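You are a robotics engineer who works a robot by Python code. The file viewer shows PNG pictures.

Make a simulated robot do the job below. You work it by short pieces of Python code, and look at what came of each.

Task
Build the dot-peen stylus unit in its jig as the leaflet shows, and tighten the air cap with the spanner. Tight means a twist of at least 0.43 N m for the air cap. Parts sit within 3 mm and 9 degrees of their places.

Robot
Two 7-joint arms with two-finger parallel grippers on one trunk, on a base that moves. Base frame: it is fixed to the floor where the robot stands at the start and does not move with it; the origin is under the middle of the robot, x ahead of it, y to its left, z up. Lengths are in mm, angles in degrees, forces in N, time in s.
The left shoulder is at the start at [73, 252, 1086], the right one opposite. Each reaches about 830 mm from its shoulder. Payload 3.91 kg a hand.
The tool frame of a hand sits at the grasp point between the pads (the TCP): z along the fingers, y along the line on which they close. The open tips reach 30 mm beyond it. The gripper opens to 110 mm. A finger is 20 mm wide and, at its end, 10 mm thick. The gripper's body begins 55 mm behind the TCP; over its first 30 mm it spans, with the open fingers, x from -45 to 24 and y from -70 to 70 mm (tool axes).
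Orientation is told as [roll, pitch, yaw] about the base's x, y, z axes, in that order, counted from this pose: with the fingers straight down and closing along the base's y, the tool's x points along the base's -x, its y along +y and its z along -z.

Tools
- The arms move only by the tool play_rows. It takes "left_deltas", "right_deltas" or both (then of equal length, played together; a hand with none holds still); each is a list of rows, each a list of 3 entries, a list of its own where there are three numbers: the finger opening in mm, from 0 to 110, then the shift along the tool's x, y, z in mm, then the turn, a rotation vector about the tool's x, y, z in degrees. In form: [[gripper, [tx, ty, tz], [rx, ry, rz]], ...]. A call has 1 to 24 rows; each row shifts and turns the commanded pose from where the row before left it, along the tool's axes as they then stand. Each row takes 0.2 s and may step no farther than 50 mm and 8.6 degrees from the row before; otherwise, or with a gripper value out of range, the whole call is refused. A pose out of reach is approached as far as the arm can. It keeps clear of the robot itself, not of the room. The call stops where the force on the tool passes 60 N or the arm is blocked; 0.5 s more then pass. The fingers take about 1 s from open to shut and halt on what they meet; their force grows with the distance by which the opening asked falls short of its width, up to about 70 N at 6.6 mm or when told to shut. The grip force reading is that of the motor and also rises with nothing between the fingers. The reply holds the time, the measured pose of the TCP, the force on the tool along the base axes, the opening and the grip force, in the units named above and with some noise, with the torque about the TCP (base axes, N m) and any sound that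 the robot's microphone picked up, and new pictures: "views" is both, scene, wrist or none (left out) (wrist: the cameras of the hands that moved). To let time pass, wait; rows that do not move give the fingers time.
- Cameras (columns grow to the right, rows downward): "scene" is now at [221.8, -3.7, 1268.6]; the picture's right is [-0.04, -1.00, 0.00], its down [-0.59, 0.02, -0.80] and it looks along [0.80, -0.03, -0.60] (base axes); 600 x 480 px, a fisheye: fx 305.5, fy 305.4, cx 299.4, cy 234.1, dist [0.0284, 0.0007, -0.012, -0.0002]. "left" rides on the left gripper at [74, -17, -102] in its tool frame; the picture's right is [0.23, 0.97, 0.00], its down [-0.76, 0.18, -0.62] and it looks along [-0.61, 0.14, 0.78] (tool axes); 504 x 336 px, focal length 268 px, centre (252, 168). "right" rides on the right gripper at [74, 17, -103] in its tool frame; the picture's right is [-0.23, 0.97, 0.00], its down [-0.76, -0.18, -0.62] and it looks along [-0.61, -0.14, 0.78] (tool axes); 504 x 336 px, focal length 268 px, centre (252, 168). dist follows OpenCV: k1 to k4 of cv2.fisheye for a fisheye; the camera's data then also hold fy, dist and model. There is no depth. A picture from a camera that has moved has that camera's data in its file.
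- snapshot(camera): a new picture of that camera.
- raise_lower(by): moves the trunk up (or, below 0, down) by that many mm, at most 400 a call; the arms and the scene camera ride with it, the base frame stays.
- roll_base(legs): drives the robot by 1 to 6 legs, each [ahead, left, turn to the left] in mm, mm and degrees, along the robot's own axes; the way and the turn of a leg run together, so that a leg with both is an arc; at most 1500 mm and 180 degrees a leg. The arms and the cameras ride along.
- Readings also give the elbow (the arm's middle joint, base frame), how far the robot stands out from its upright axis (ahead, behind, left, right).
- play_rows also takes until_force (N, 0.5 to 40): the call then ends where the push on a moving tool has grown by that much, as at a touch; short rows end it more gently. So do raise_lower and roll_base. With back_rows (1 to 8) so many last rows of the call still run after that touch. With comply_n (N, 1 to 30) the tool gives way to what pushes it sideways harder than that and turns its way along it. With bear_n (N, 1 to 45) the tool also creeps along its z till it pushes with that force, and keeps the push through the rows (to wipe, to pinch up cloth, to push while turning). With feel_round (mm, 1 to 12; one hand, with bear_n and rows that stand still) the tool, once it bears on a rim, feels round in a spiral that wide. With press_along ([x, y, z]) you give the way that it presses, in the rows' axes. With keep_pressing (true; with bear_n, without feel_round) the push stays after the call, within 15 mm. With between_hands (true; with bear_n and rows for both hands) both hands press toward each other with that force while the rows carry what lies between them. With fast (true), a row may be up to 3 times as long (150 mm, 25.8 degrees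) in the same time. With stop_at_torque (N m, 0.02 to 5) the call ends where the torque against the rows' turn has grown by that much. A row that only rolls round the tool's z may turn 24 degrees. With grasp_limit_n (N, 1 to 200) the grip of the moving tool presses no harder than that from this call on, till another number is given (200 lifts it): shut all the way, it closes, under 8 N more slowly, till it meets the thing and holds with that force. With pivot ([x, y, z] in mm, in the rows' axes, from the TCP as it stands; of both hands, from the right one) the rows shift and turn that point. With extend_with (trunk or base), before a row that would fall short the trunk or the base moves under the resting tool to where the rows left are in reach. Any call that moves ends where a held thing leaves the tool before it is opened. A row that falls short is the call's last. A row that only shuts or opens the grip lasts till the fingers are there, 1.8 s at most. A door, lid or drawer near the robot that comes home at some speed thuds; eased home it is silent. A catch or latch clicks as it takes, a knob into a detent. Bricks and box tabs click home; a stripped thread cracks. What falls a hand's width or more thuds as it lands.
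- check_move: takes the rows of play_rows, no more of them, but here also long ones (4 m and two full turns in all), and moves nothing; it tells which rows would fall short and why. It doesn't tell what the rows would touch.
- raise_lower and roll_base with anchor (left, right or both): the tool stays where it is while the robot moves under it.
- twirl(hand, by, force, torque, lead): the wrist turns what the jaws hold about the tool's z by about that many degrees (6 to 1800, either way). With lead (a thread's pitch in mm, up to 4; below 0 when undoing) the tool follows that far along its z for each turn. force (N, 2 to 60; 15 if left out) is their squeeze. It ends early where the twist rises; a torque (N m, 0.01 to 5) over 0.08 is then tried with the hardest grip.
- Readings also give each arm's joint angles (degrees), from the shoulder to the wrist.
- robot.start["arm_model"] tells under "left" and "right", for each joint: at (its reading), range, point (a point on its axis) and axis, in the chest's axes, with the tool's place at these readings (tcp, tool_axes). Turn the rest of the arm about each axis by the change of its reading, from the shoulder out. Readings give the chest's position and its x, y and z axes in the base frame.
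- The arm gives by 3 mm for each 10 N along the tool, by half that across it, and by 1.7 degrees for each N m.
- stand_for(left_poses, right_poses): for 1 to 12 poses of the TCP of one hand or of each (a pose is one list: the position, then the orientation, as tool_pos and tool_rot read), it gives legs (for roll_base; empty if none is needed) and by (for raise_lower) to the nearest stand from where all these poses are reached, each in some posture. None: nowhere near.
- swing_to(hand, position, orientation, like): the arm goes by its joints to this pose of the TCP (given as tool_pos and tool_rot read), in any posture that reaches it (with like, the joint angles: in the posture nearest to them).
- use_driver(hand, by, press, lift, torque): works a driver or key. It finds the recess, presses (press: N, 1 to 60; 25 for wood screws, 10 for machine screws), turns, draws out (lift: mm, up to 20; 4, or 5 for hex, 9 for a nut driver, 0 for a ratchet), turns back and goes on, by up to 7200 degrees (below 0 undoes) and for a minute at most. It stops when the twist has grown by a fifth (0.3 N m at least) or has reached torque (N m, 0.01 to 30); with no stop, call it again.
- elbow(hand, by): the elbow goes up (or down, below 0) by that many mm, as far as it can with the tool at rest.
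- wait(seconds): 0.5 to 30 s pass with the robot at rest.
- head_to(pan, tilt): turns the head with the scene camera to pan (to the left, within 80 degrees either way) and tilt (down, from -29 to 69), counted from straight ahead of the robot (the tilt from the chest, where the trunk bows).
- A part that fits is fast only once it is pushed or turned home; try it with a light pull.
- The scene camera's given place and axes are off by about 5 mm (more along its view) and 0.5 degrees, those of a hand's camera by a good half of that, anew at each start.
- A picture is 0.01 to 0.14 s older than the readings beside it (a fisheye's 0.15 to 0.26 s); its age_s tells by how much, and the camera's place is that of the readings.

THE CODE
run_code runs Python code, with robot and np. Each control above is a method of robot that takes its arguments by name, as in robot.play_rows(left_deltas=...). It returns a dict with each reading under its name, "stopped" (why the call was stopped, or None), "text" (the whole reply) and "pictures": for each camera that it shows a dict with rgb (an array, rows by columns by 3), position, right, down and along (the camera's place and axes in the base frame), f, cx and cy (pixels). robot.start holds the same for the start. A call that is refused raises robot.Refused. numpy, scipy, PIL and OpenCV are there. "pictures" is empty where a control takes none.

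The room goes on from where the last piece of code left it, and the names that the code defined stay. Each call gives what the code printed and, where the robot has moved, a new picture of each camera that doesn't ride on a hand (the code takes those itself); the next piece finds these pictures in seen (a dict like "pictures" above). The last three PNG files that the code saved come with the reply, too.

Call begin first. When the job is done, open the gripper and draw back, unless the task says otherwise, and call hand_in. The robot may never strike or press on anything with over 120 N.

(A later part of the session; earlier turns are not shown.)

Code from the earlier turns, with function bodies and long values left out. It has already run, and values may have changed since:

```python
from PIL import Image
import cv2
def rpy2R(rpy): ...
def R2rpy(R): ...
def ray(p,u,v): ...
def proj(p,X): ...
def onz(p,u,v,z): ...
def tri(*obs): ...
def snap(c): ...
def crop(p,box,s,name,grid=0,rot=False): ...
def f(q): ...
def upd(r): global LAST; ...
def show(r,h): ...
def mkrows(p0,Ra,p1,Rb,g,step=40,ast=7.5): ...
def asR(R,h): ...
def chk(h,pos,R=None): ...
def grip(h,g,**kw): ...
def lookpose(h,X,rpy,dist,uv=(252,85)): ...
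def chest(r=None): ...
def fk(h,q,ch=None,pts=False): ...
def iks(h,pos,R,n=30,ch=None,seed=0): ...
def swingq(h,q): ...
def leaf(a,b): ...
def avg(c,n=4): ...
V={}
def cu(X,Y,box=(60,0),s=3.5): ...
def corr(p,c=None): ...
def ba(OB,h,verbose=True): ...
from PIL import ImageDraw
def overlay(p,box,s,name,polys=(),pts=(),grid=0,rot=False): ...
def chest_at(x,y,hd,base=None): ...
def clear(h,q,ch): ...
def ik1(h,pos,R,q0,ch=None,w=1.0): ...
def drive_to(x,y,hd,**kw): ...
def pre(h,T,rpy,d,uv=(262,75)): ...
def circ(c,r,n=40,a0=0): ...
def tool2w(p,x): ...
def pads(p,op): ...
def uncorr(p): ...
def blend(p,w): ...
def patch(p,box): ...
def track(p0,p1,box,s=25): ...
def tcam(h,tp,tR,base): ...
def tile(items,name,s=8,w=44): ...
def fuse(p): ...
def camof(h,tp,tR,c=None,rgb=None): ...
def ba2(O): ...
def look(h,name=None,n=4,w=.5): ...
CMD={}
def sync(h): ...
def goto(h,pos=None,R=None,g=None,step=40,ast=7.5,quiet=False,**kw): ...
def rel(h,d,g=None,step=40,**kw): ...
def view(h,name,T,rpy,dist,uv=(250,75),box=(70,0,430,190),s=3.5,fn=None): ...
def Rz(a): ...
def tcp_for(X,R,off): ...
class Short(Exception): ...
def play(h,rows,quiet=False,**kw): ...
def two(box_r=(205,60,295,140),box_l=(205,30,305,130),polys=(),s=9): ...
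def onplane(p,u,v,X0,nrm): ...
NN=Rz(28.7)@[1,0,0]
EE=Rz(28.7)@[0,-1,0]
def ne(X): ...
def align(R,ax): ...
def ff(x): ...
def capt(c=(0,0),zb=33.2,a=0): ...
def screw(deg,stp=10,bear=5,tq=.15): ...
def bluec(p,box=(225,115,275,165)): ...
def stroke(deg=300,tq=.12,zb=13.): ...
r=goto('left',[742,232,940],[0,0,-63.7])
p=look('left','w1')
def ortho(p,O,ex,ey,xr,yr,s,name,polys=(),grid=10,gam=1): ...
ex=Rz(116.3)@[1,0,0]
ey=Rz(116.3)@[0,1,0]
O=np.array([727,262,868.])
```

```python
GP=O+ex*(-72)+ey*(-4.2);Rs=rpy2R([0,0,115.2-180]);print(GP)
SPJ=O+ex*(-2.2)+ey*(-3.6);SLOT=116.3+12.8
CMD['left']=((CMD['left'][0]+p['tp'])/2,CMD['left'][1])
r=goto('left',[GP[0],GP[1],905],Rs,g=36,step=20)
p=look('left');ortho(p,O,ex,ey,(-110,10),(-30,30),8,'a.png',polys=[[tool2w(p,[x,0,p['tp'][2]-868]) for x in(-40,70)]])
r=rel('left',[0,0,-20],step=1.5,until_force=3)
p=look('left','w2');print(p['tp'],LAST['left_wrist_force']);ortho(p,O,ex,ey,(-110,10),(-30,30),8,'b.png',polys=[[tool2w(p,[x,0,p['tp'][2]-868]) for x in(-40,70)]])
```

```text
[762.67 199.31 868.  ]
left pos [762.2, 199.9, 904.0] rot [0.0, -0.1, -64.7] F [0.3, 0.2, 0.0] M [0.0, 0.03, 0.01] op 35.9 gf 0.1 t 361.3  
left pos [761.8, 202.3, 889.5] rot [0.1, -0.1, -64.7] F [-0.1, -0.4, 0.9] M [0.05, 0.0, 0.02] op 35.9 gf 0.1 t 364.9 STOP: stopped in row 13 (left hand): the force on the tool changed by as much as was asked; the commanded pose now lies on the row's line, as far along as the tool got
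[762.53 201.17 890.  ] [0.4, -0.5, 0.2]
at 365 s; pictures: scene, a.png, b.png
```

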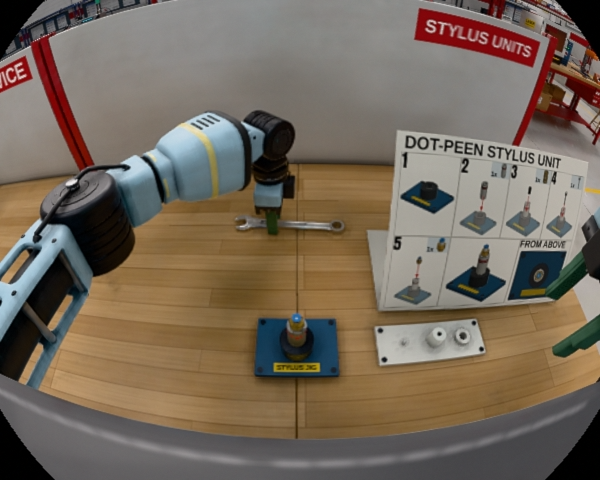

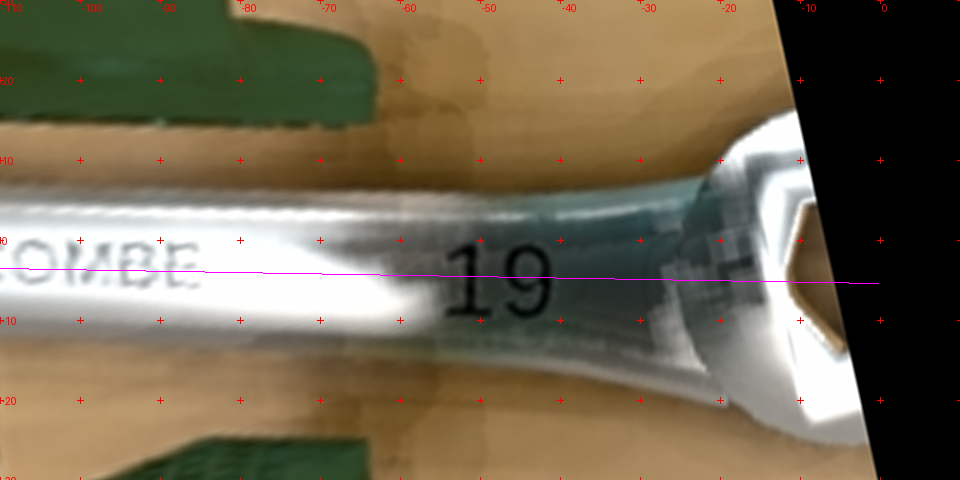

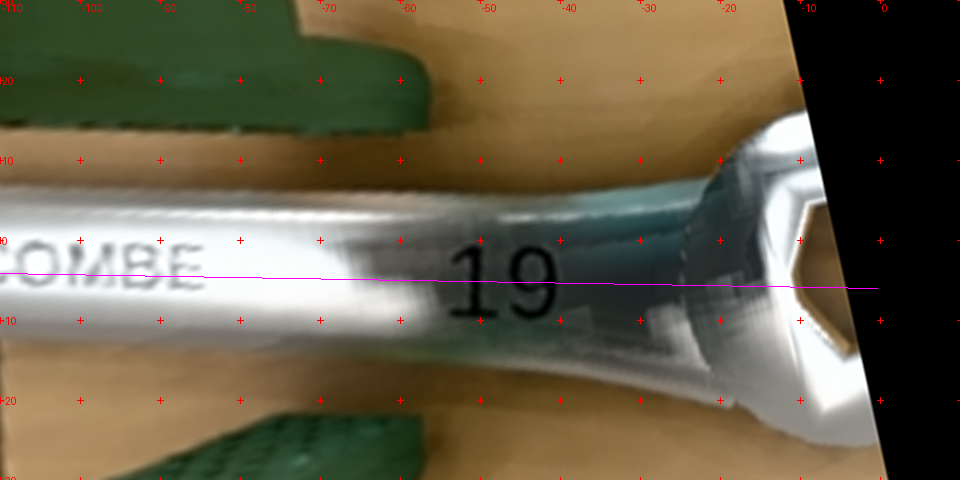

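```python
r=rel('left',ey*1.0+[0,0,1.0])
r=grip('left',0,grasp_limit_n=200)
p=look('left','w3');TW=(p['tp'].copy(),p['tR'].copy());print(p['tp'],LAST['left_wrist_force'],LAST['left_moment'])
ptl=camof('left',np.zeros(3),np.eye(3))
def inhand(p,name): ptl['rgb']=p['rgb'];ortho(ptl,np.array([0,0,22.7]),np.array([1.,0,0]),np.array([0,-1.,0]),(-40,75),(-28,28),9,name)
inhand(p,'a.png')
r=rel('left',[0,0,25],step=5)
p=look('left','w4');inhand(p,'b.png');print(LAST['left_wrist_force'],LAST['left_moment'])
```

```text
left pos [760.3, 201.0, 892.1] rot [0.1, -0.2, -64.7] F [-0.4, 0.7, -0.3] M [0.0, -0.01, 0.0] op 35.9 gf 0.1 t 365.8  
left pos [761.6, 199.7, 891.1] rot [0.1, -0.2, -64.7] F [0.4, -0.1, 0.0] M [0.0, -0.03, -0.02] op 20.0 gf 70.0 t 366.3  
[761.31 199.44 891.82] [0.4, -0.1, 0.4] [0.03, 0.0, -0.01]
left pos [761.1, 200.3, 915.1] rot [0.1, -0.1, -64.7] F [-0.7, 0.6, -1.3] M [0.02, -0.02, 0.03] op 20.0 gf 70.0 t 368.3  
[-0.4, 0.1, -2.1] [0.04, 0.0, 0.02]
at 369 s; pictures: scene, a.png, b.png
```

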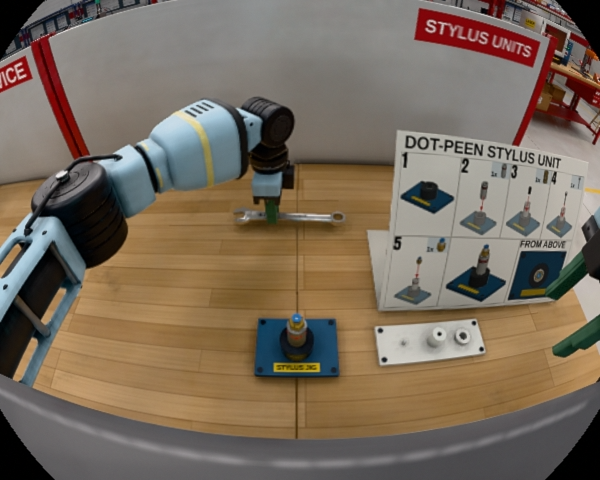

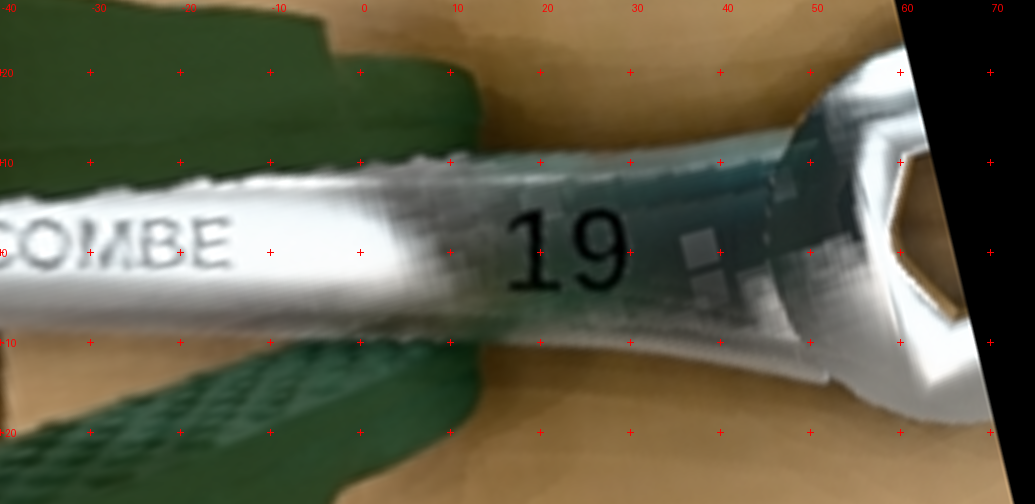

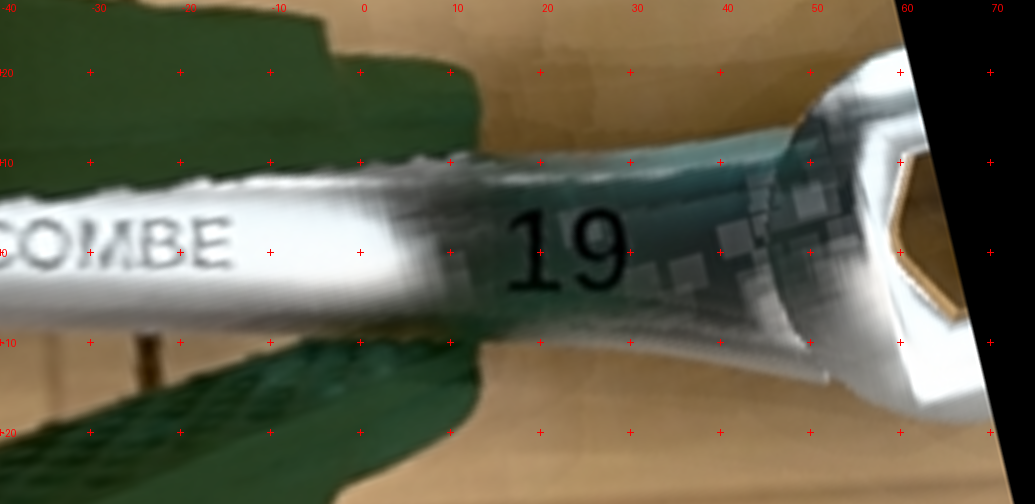

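```python
r=rel('left',[0,0,110],step=20)
r=goto('left',[690,230,1040])
r=upd(robot.roll_base(legs=[[-70,0,0]]));print(r['robot x, y, heading'],r['stopped'])
sync('left');sync('right');print(r['left_joint angles'],r['right_joint angles'])
JAW=np.array([68.7,-3.0,31.3]);SL=14.5
CAPX=np.array([547.3,25.4,953.4])
for s_ in(102,222,282,342):
    for back in(0,35):
        yw=s_-180-SL;R_=rpy2R([0,0,yw]);X=tcp_for(CAPX-back*(Rz(s_)@[1,0,0]),R_,JAW)
        q0=np.array([120,20,-95,110,95,-83,np.clip(yw+60 if s_<330 else yw-300,-170,170)])
        q,er=ik1('left',X,R_,q0);print(s_,X,q.round(),round(er,1),round(clear('left',q,chest())))
```

```text
left pos [758.5, 198.7, 1026.9] rot [0.0, -0.1, -64.7] F [0.9, -0.1, -1.5] M [0.02, 0.02, 0.0] op 20.0 gf 70.1 t 370.3  
left pos [690.4, 228.0, 1042.3] rot [0.1, -0.1, -64.7] F [0.5, 0.2, -2.0] M [0.04, 0.04, -0.02] op 20.0 gf 69.7 t 371.2  
[170.6, -178.1, 28.2] None
[116.8, 20.8, -84.5, 75.0, 91.3, -97.2, -38.4] [116.1, 73.2, -56.7, 143.3, 120.2, -104.9, 3.9]
102 [547.3  -43.37 984.7 ] [120.   4. -96.  99.  96. -84. -27.] 0.0 117
102 [554.58 -77.6  984.7 ] [120.  -1. -95.  95.  96. -84. -25.] 0.0 115
222 [606.85  59.78 984.7 ] [119.  12. -96.  87.  95. -85.  74.] 0.0 96
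222 [632.86  83.2  984.7 ] [118.  11. -96.  79.  95. -86.  67.] 0.0 88
282 [547.3   94.17 984.7 ] [121.  23. -98. 103.  95. -84. 138.] 0.0 163
282 [540.02 128.4  984.7 ] [120.  28. -97. 104.  95. -85. 134.] 0.0 191
342 [487.75  59.78 984.7 ] [ 120.   25.  -96.  117.   94.  -84. -150.] 0.0 182
342 [454.46  70.6  984.7 ] [ 120.   30.  -96.  124.   94.  -84. -147.] 0.0 214
at 374 s; pictures: scene
```

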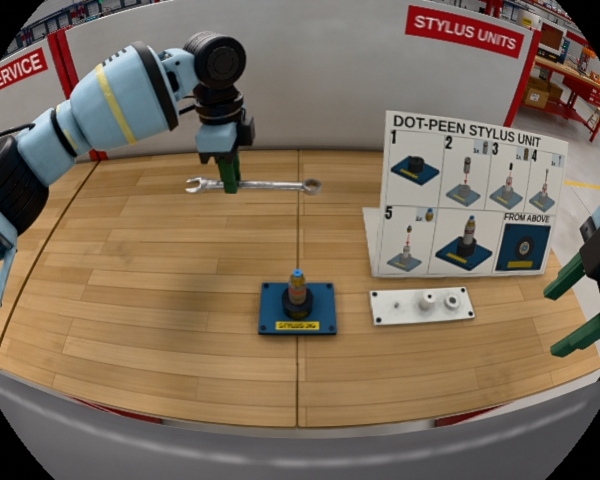

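```python
r=goto('left',[560,230,1040])
r=goto('left',None,[0,0,10]);r=goto('left',[530,200,1040],[0,0,89]);print(r['left_joint angles'])
r=goto('right',[560,-170,1080],[0,-10,100]);print(r['right_joint angles'])
p=view('right','h1',np.array([547.3,25.4,960]),[0,-10,102],175,uv=(245,60))
ex0=np.array([1.,0,0]);ey0=np.array([0,1.,0])
ortho(p,np.array([547.3,25.4,961.4]),ex0,ey0,(-22,22),(-22,22),18,'a.png',polys=[circ([547.3,25.4,961.4],10.95,6,42)],grid=5,gam=.7)
crop(255*(p['rgb']/255)**.7,(210,20,290,100),11,'b.png',grid=10)
```

```text
left pos [560.0, 231.2, 1038.6] rot [0.1, -0.1, -64.7] F [-0.9, -0.1, -1.1] M [0.04, 0.03, -0.01] op 20.0 gf 69.6 t 374.7  
left pos [559.4, 230.0, 1039.7] rot [-0.2, 0.1, 9.7] F [0.1, 0.1, -0.9] M [-0.03, 0.03, 0.03] op 20.0 gf 70.5 t 377.2  
left pos [531.2, 199.2, 1040.0] rot [0.1, 0.3, 88.8] F [0.1, -0.1, -1.6] M [-0.02, -0.04, 0.04] op 20.0 gf 69.9 t 379.8  
[117.7, 36.5, -85.4, 101.1, 95.1, -96.2, 125.6]
right pos [560.2, -170.0, 1078.7] rot [0.2, -9.9, 100.0] F [0.4, -0.1, 0.4] M [0.04, -0.03, 0.01] op 60.1 gf 0.0 t 381.1  
[109.7, 51.6, -64.8, 135.0, 102.4, -97.8, 12.9]
right pos [547.7, 40.3, 1025.6] rot [0.3, -9.5, 102.0] F [-0.5, -0.3, 0.0] M [0.0, 0.02, 0.02] op 60.1 gf 0.0 t 382.7  
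[108.7, 16.1, -77.6, 104.1, 86.4, -92.6, 13.3]
at 383 s; pictures: scene, a.png, b.png
```

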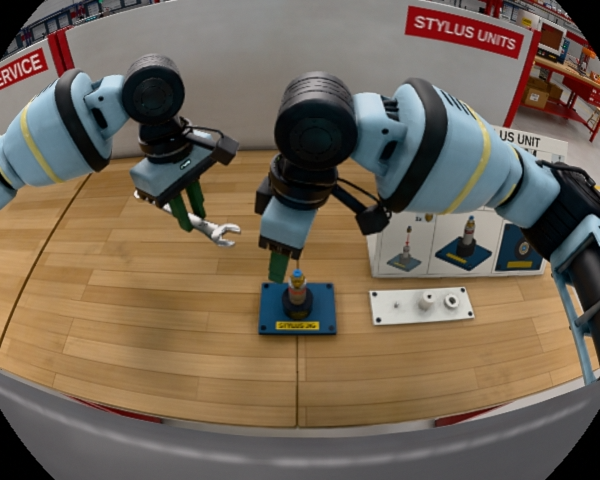

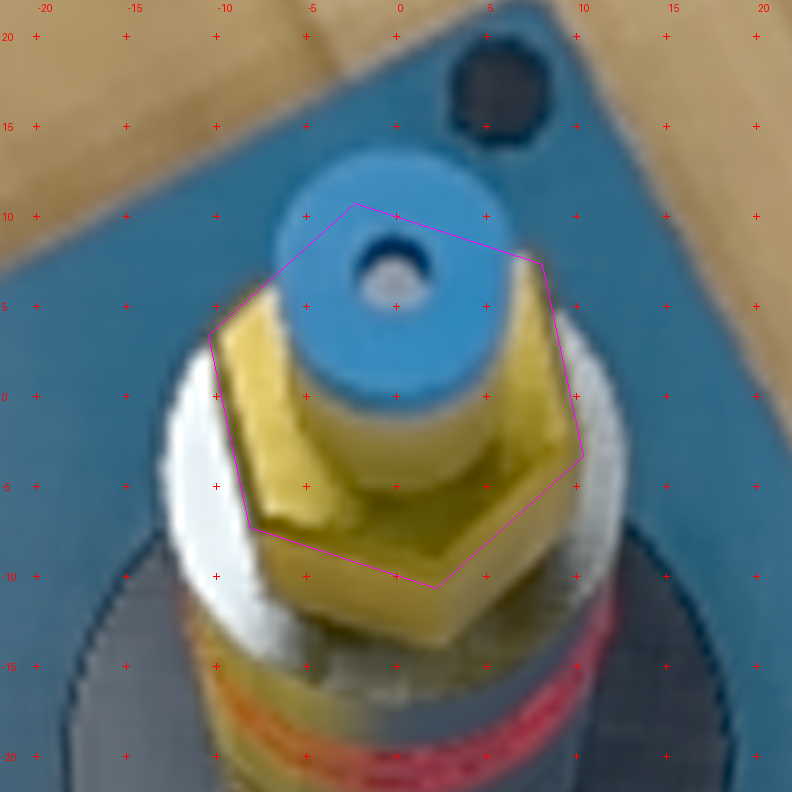

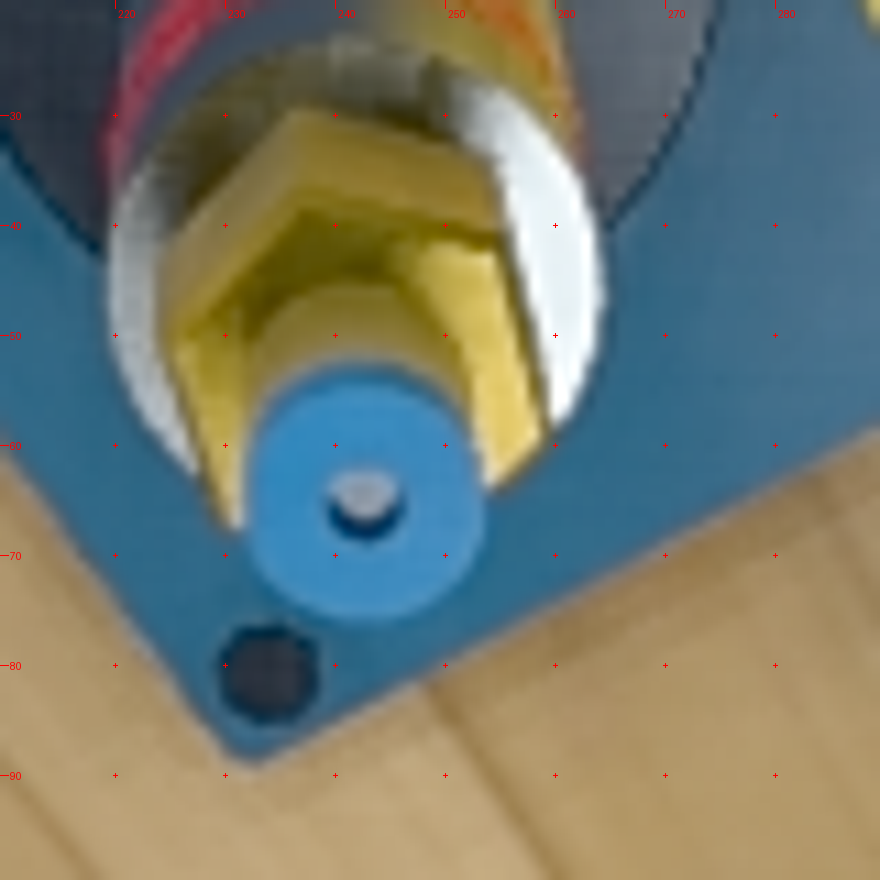

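```python
CAPX=np.array([547.1,25.6,953.8]);SD=Rz(283.5)@[1,0,0];SLt=Rz(283.5)@[0,1,0]
r=rel('right',[10,-60,20])
pre('right',CAPX+[0,0,5],[0,-45,97],215,uv=(245,75))
r=goto('right',lookpose('right',CAPX+[0,0,5],[0,-45,97],215,uv=(245,75)),[0,-45,97]);print(r['right_joint angles'])
Rw=rpy2R([0,0,89.0])
p=look('left');CMD['left']=((CMD['left'][0]+p['tp'])/2,CMD['left'][1])
r=goto('left',tcp_for(CAPX-55*SD+[0,0,10],Rw,JAW),Rw,step=20)
r=goto('left',tcp_for(CAPX-32*SD,Rw,JAW),Rw,step=8,until_force=3)
def jawpoly(p,dz):
    u=Rz(-SL)@[1,0,0];w=Rz(-SL)@[0,1,0]
    return [tool2w(p,JAW+u*a+w*b-[0,0,dz]) for a,b in[(15,9.85),(-5.9,9.85),(-11,0),(-5.9,-9.85),(15,-9.85)]]
def both():
    pl=look('left');pr=look('right')
    overlay(pr,(195,35,305,125),10,'a.png',polys=[jawpoly(pl,8),jawpoly(pl,0),circ([547.1,25.6,961.4],10.95,6,42),circ([547.1,25.6,952.2],13)],grid=10)
    crop(255*(pr['rgb']/255)**.8,(195,35,305,125),10,'b.png',grid=10)
    print('jaw',tool2w(pl,JAW),LAST['left_wrist_force'],LAST['left_moment'])
    return pl,pr
pl,pr=both();inhand(pl,'c.png')
```

```text
right pos [555.4, -18.4, 1049.3] rot [0.0, -9.9, 102.1] F [-0.7, -0.1, 0.5] M [0.01, 0.04, -0.01] op 60.1 gf 0.0 t 384.0  
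[0, -45, 97] [ 551.36  -41.34 1032.51] [ 94.  48. -69. 135.  73. -60.  17.] 0.0 128 348.6285538081029
right pos [550.5, -42.3, 1031.0] rot [0.0, -45.0, 97.1] F [-0.3, 0.0, 0.1] M [0.0, 0.03, 0.01] op 60.1 gf 0.0 t 385.4  
[91.1, 47.2, -65.8, 134.9, 72.3, -62.1, 16.2]
left pos [532.7, 146.7, 995.9] rot [-0.2, 0.0, 89.1] F [0.5, -0.6, -1.6] M [-0.02, 0.02, -0.03] op 20.0 gf 69.8 t 387.0  
left pos [537.6, 125.4, 985.5] rot [-0.2, 0.0, 89.1] F [-0.4, -0.1, -1.5] M [-0.01, -0.03, 0.02] op 20.0 gf 69.8 t 388.4  
jaw [539.91  57.7  954.41] [-0.1, -0.6, -1.9] [-0.07, -0.03, -0.06]
at 389 s; pictures: scene, a.png, b.png, c.png
```

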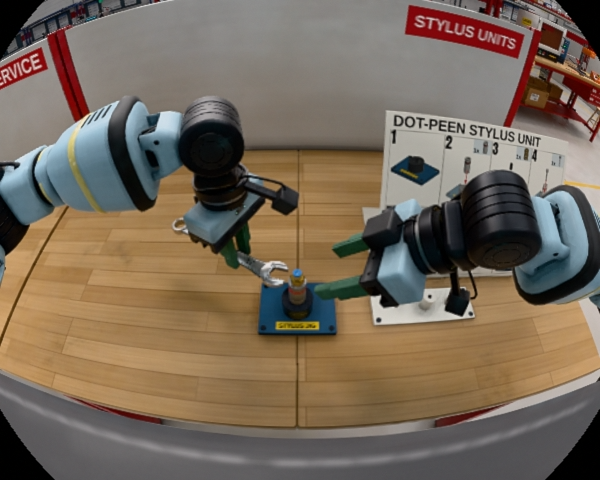

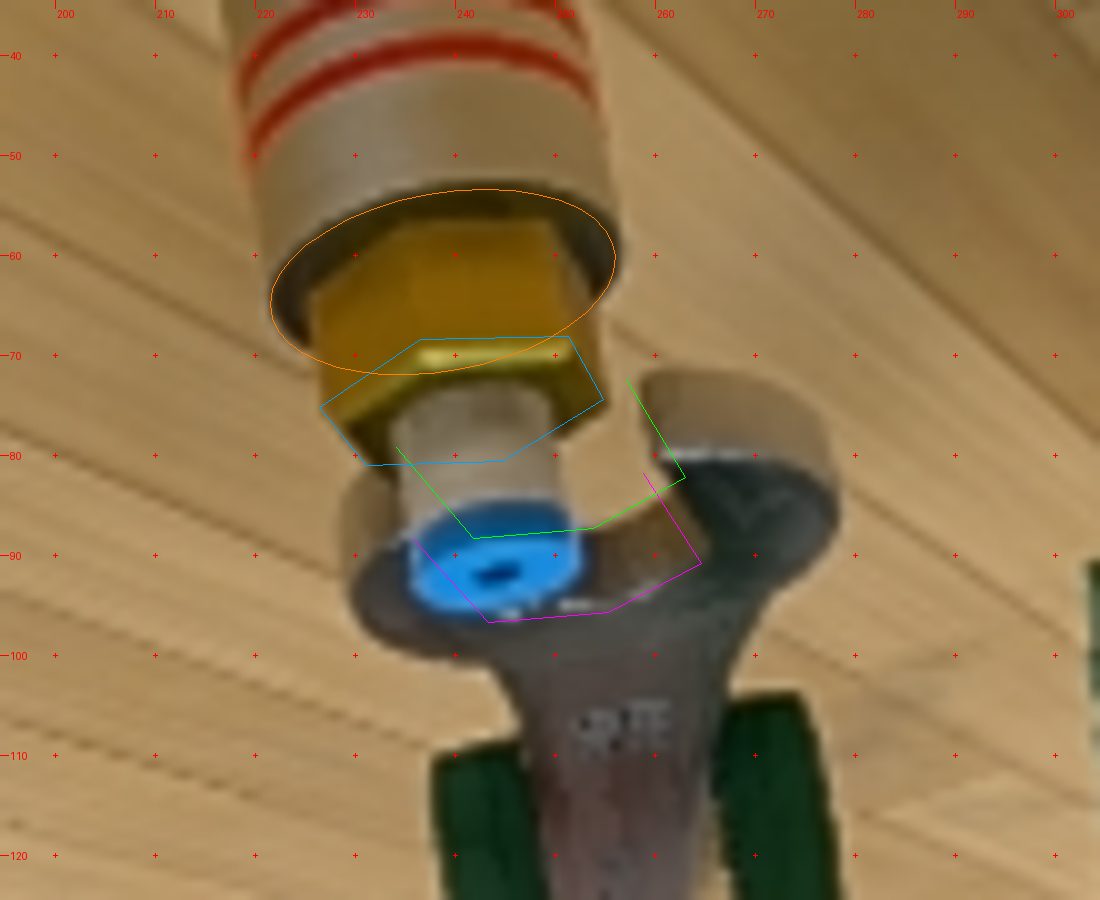

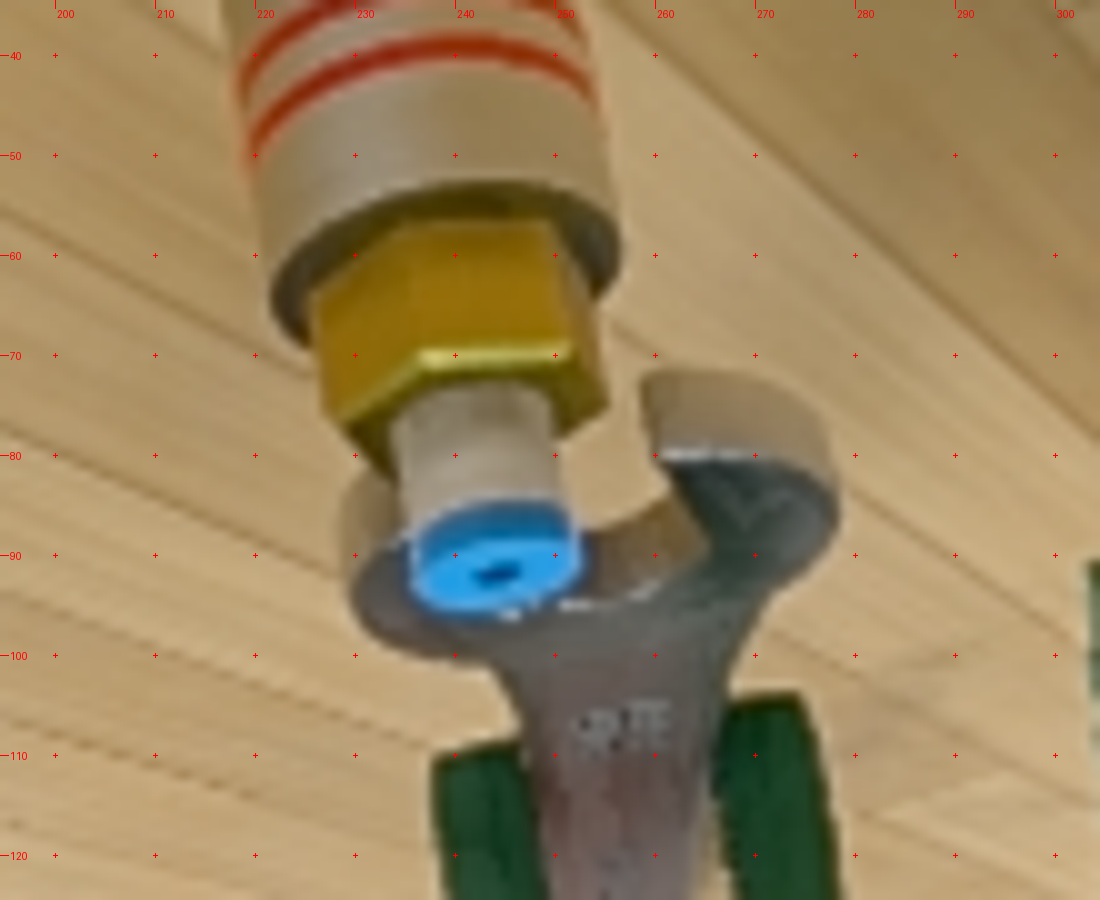

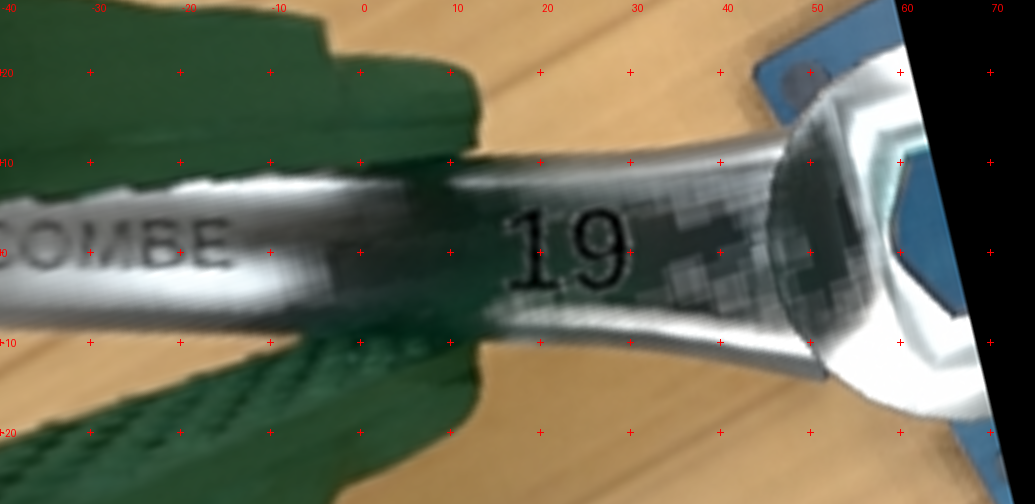

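```python
r=rel('left',SLt*0.9+SD*11,step=3,until_force=3)
pl,pr=both()
```

```text
left pos [540.3, 113.8, 985.4] rot [-0.2, 0.0, 89.1] F [-0.5, -0.2, -1.5] M [-0.08, 0.03, -0.04] op 20.0 gf 70.2 t 390.7  
jaw [542.97  45.16 954.81] [-0.6, -0.4, -2.0] [-0.02, 0.01, -0.05]
at 392 s; pictures: scene, a.png, b.png
```

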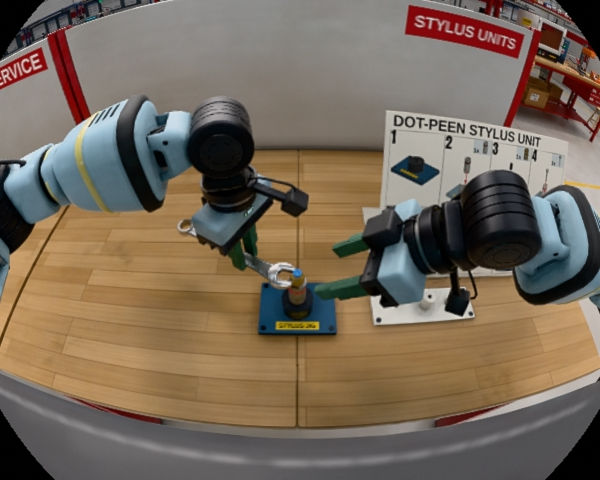

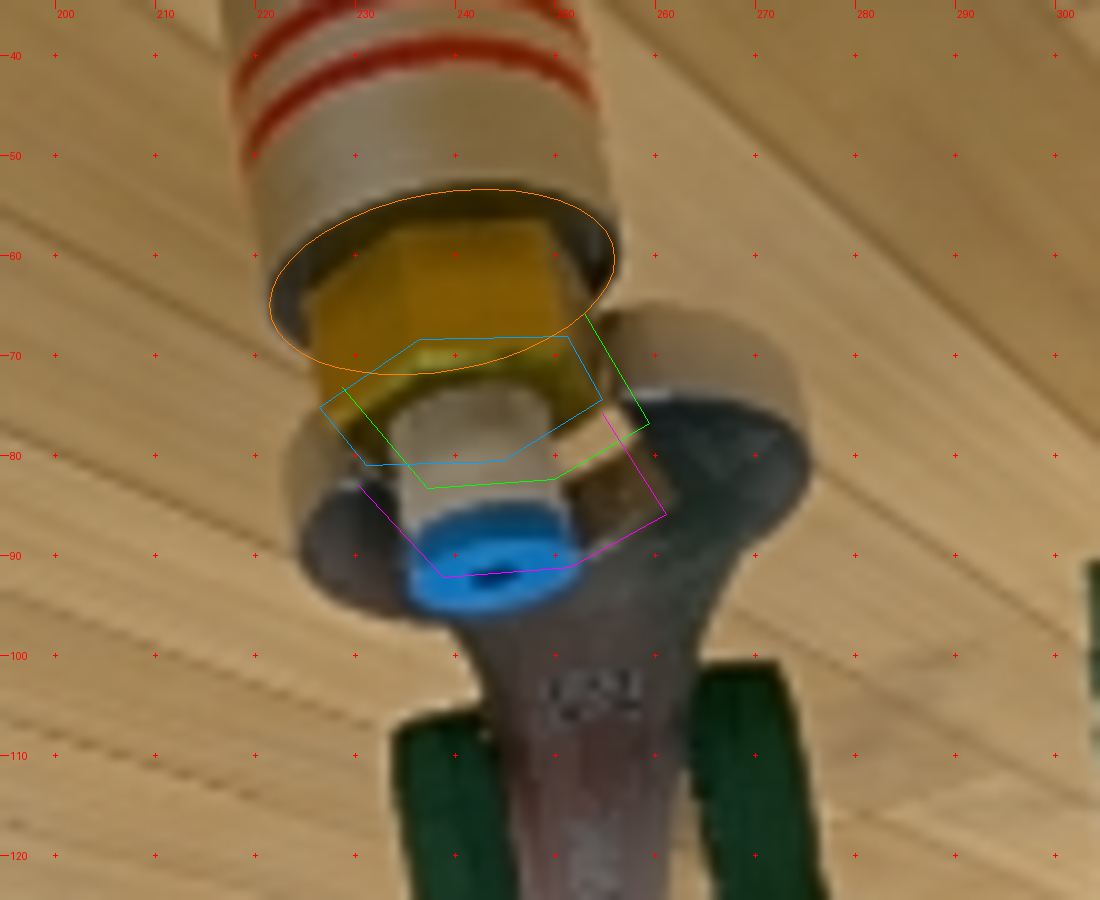

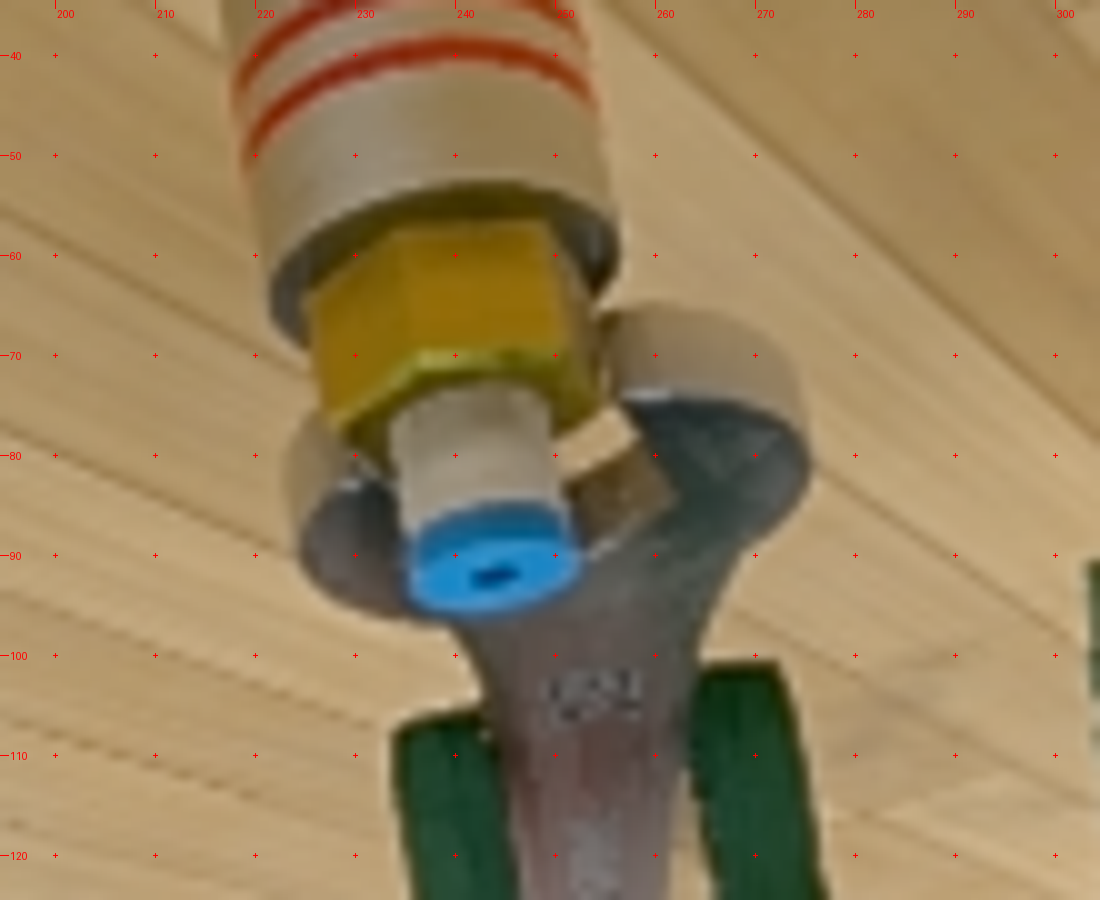

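```python
r=rel('left',SLt*0.7+SD*1)
r=rel('left',SD*22,step=1.2,until_force=4)
pl,pr=both();inhand(pl,'c.png')
```

```text
left pos [540.3, 113.6, 984.9] rot [-0.2, 0.0, 89.1] F [-0.8, 0.7, -2.0] M [-0.05, 0.05, -0.05] op 20.0 gf 69.6 t 392.1  
left pos [547.3, 92.4, 986.5] rot [-0.1, 0.0, 89.0] F [-1.4, 1.8, -0.2] M [-0.05, 0.05, -0.04] op 20.0 gf 70.0 t 396.2  
jaw [549.53  24.1  954.86] [-1.5, 1.8, -0.5] [-0.05, 0.03, 0.0]
at 397 s; pictures: scene, a.png, b.png, c.png
```

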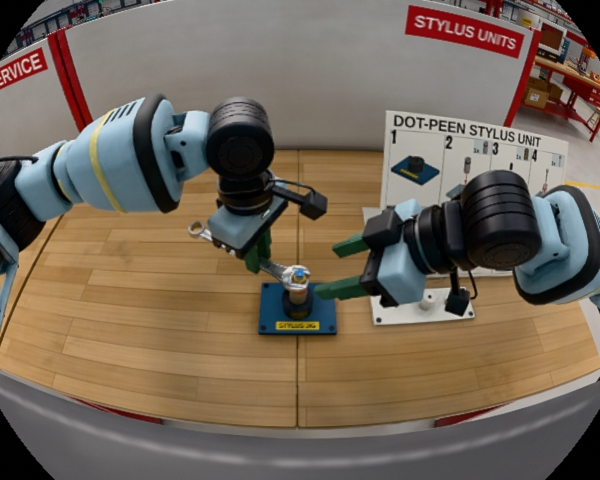

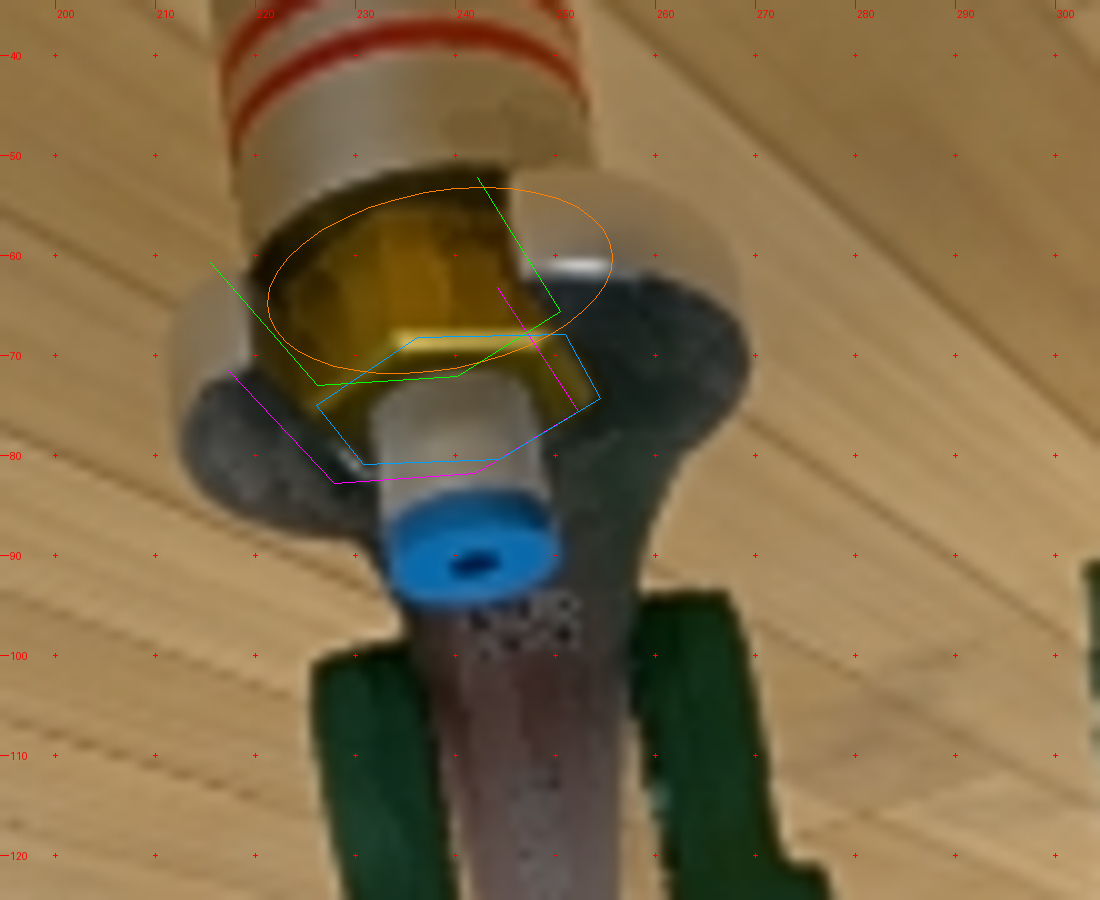

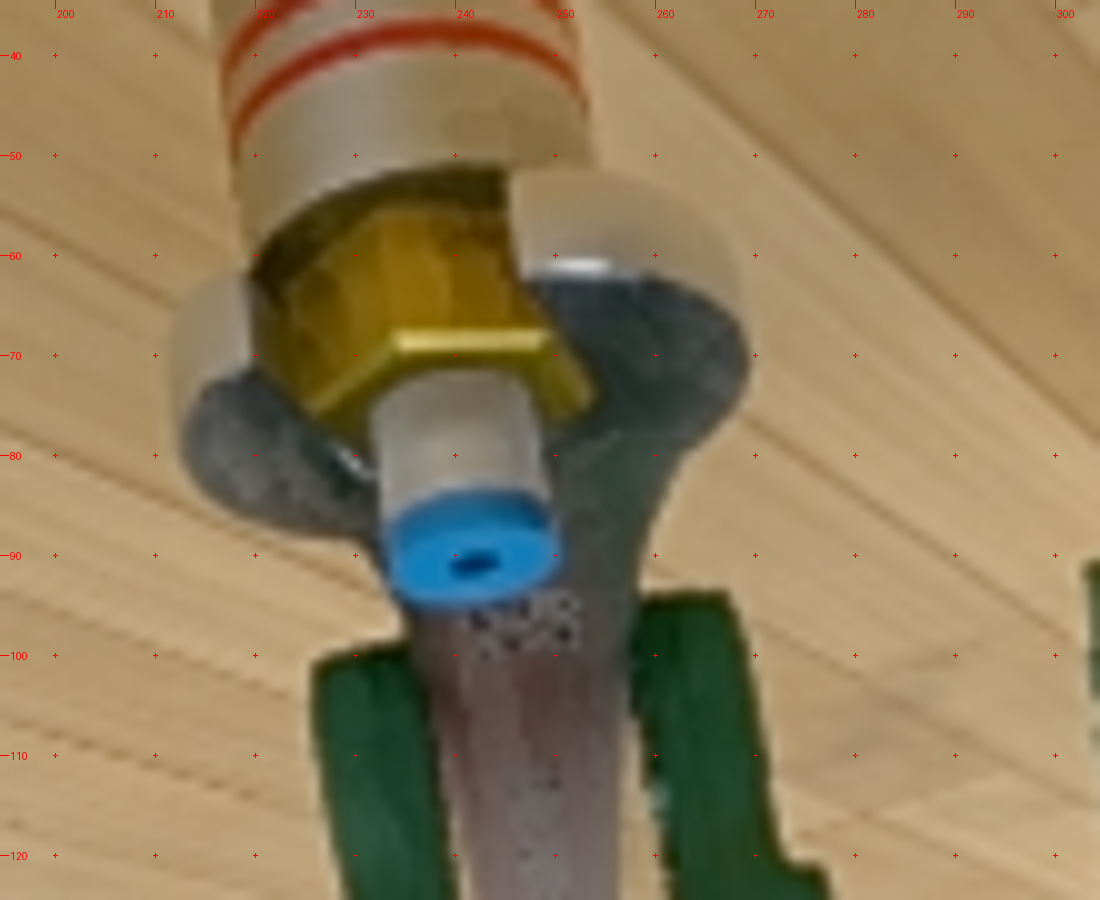

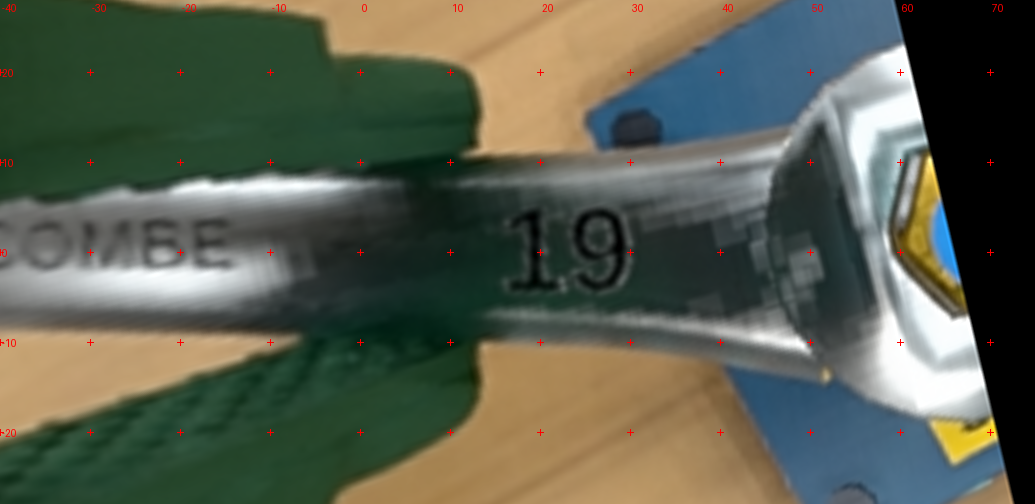

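```python
r=rel('left',[-1.2,1.0,-.3])
PV=JAW+Rz(-SL)@[1.0,0,0]
def twist(w=1.5):
    r=upd(robot.wait(seconds=w));F=np.array(r['left_wrist_force']);M=np.array(r['left_moment']);R_=rpy2R(r['left_tool_rot'])
    a=-(R_@PV)/1000;T=M[2]+a[0]*F[1]-a[1]*F[0]
    ex_=[l for l in r['text'].split('\n') if not l.startswith(('left','right','clock','trunk','robot x','stands','chest','head'))]
    print('yaw',r['left_tool_rot'][2],'T %.3f'%T,'F',F,'M',M,'jaw',np.array(r['left_tool_pos'])+R_@PV,ex_)
    return T
def turn(deg,n=1):
    P,R_=CMD['left'];c=P+R_@PV;R2=Rz(-deg)@R_
    r=play('left',mkrows(P,R_,c-R2@PV,R2,0,step=100,ast=abs(deg)/n+1e-6),quiet=True)
    ex_=[l for l in r['text'].split('\n') if not l.startswith(('left','right','clock','trunk','robot x','stands','chest','head'))]
    if ex_:print(ex_)
    return r
T0=np.mean([twist(),twist()])
for i in range(8):
    turn(1.2,2);T=twist()
    if T-T0>.25:break
pl,pr=both()
```

```text
left pos [546.9, 92.8, 986.4] rot [-0.2, 0.0, 89.1] F [0.2, -0.2, -3.3] M [0.01, 0.01, -0.03] op 20.0 gf 70.2 t 397.7  
yaw 89.1 T 0.090 F [-0.7 -0.6 -2.5] M [-0.03  0.    0.04] jaw [548.76  24.59 953.51] []
yaw 89.1 T -0.042 F [ 0.3  0.4 -3. ] M [-0.04  0.03 -0.02] jaw [548.76  24.59 953.51] []
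yaw 87.7 T 0.119 F [-1.   1.5 -2.2] M [0.03 0.04 0.05] jaw [548.4   24.07 953.95] []
yaw 86.9 T 0.192 F [-1.3  1.7 -1.6] M [0.   0.07 0.1 ] jaw [547.68  25.33 953.72] []
yaw 86.0 T 0.304 F [-1.3  2.2 -1.8] M [0.09 0.04 0.21] jaw [548.22  25.84 954.06] []
jaw [547.66  26.48 953.98] [-2.0, 3.3, -3.2] [0.12, 0.07, 0.17]
at 408 s; pictures: scene, a.png, b.png
```

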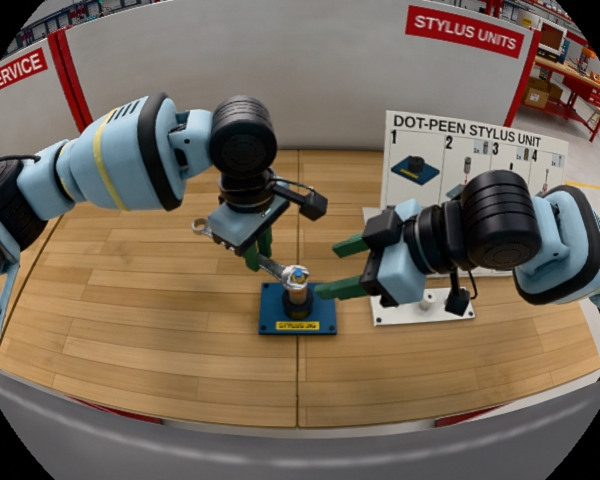

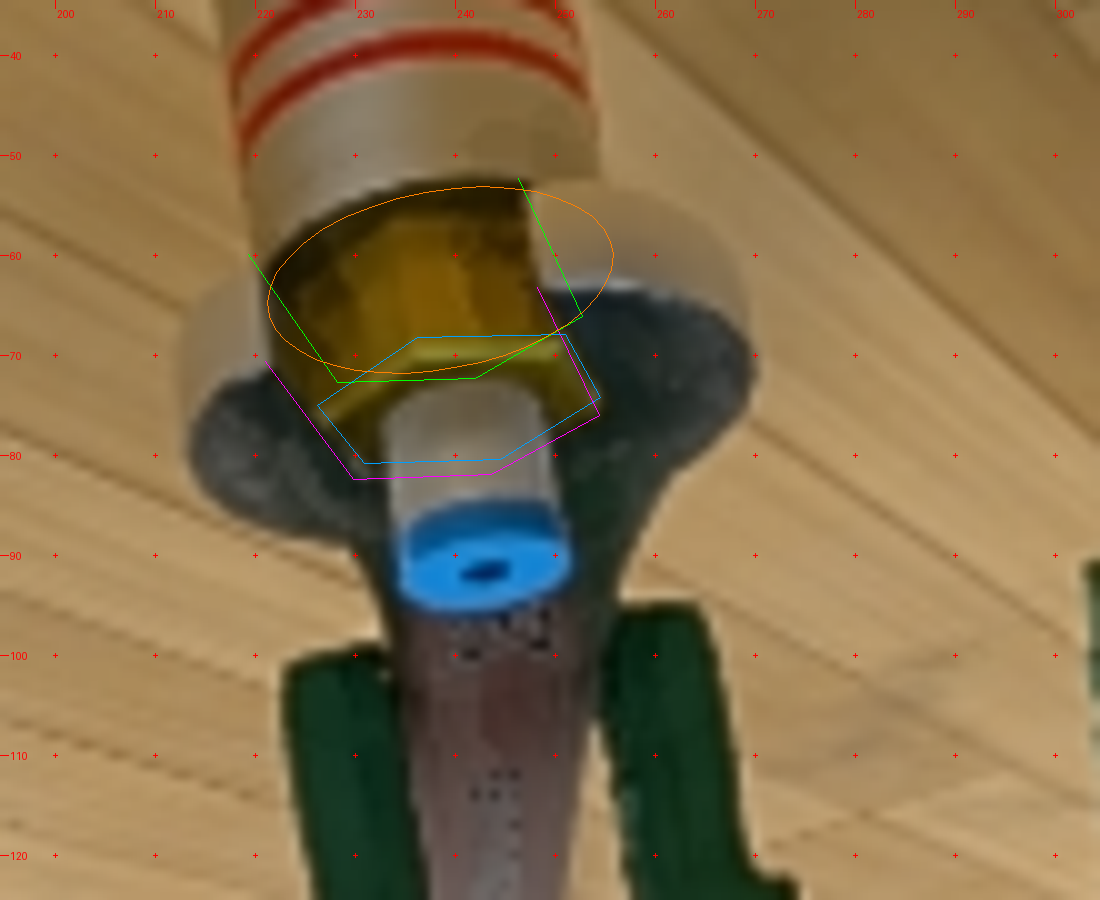

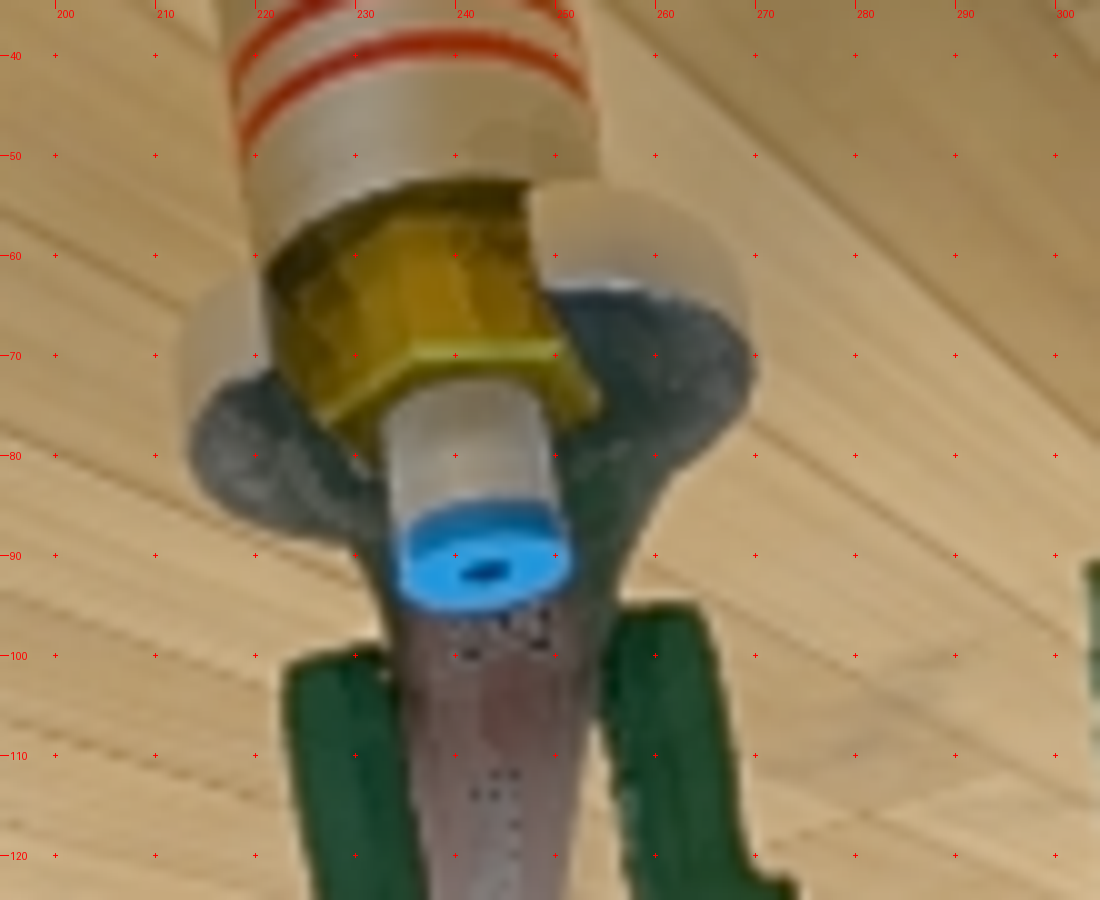

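```python
r=robot.wait(seconds=1.0);print(r['text'])
def twist(n=8):
    Fs=[];Ms=[]
    for i in range(n):
        r=upd(robot.wait(seconds=.5));Fs.append(r['left_wrist_force']);Ms.append(r['left_moment'])
    Fs=np.array(Fs);Ms=np.array(Ms);R_=rpy2R(r['left_tool_rot'])
    a=-(R_@PV)/1000;T=Ms[:,2]+a[0]*Fs[:,1]-a[1]*Fs[:,0]
    print('yaw',r['left_tool_rot'][2],'T %.3f +- %.3f'%(T.mean(),T.std()/np.sqrt(n)),'F',Fs.mean(0),'M',Ms.mean(0),'jaw',np.array(r['left_tool_pos'])+R_@PV)
    return T.mean()
twist();
```

```text
clock: 409.1
left_tool_pos: [550.0, 95.5, 985.6]
left_tool_rot: [0.3, -0.1, 85.8]
left_wrist_force: [-1.5, 3.2, -1.7]
left_mean force: [-1.44, 2.75, -2.58]
left_moment: [0.09, 0.03, 0.19]
left_opening: 20.0
left_gripper_force: 69.7
left_joint angles: [112.8, 22.9, -88.2, 101.7, 89.8, -91.9, 136.3]
left_elbow: [332.0, 310.6, 1166.4]
right_tool_pos: [550.5, -41.8, 1030.9]
right_tool_rot: [0.1, -44.9, 97.0]
right_wrist_force: [-0.4, 0.6, -0.2]
right_mean force: [-0.41, -0.08, 0.22]
right_moment: [0.0, -0.03, -0.05]
right_opening: 60.1
right_gripper_force: 0.0
right_joint angles: [91.0, 47.2, -65.9, 134.8, 72.4, -62.2, 16.2]
right_elbow: [650.3, -459.4, 1087.7]
trunk travel left (down, up): [-430.0, 84.0]
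robot x, y, heading: [170.4, -178.2, 28.2]
stands out: [523.0, 280.0, 412.0, 551.0]
chest position: [204.4, -159.5, 1176.5]
chest axes: [[0.8081, 0.4336, -0.3988], [-0.473, 0.8811, -0.0003], [0.3512, 0.1889, 0.917]]
head pan, tilt: [0.1, 48.1]
yaw 85.8 T 0.284 +- 0.010 F [-1.42  2.88 -2.27] M [0.1  0.03 0.18] jaw [547.98  25.85 954.16]
at 413 s; pictures: scene
```

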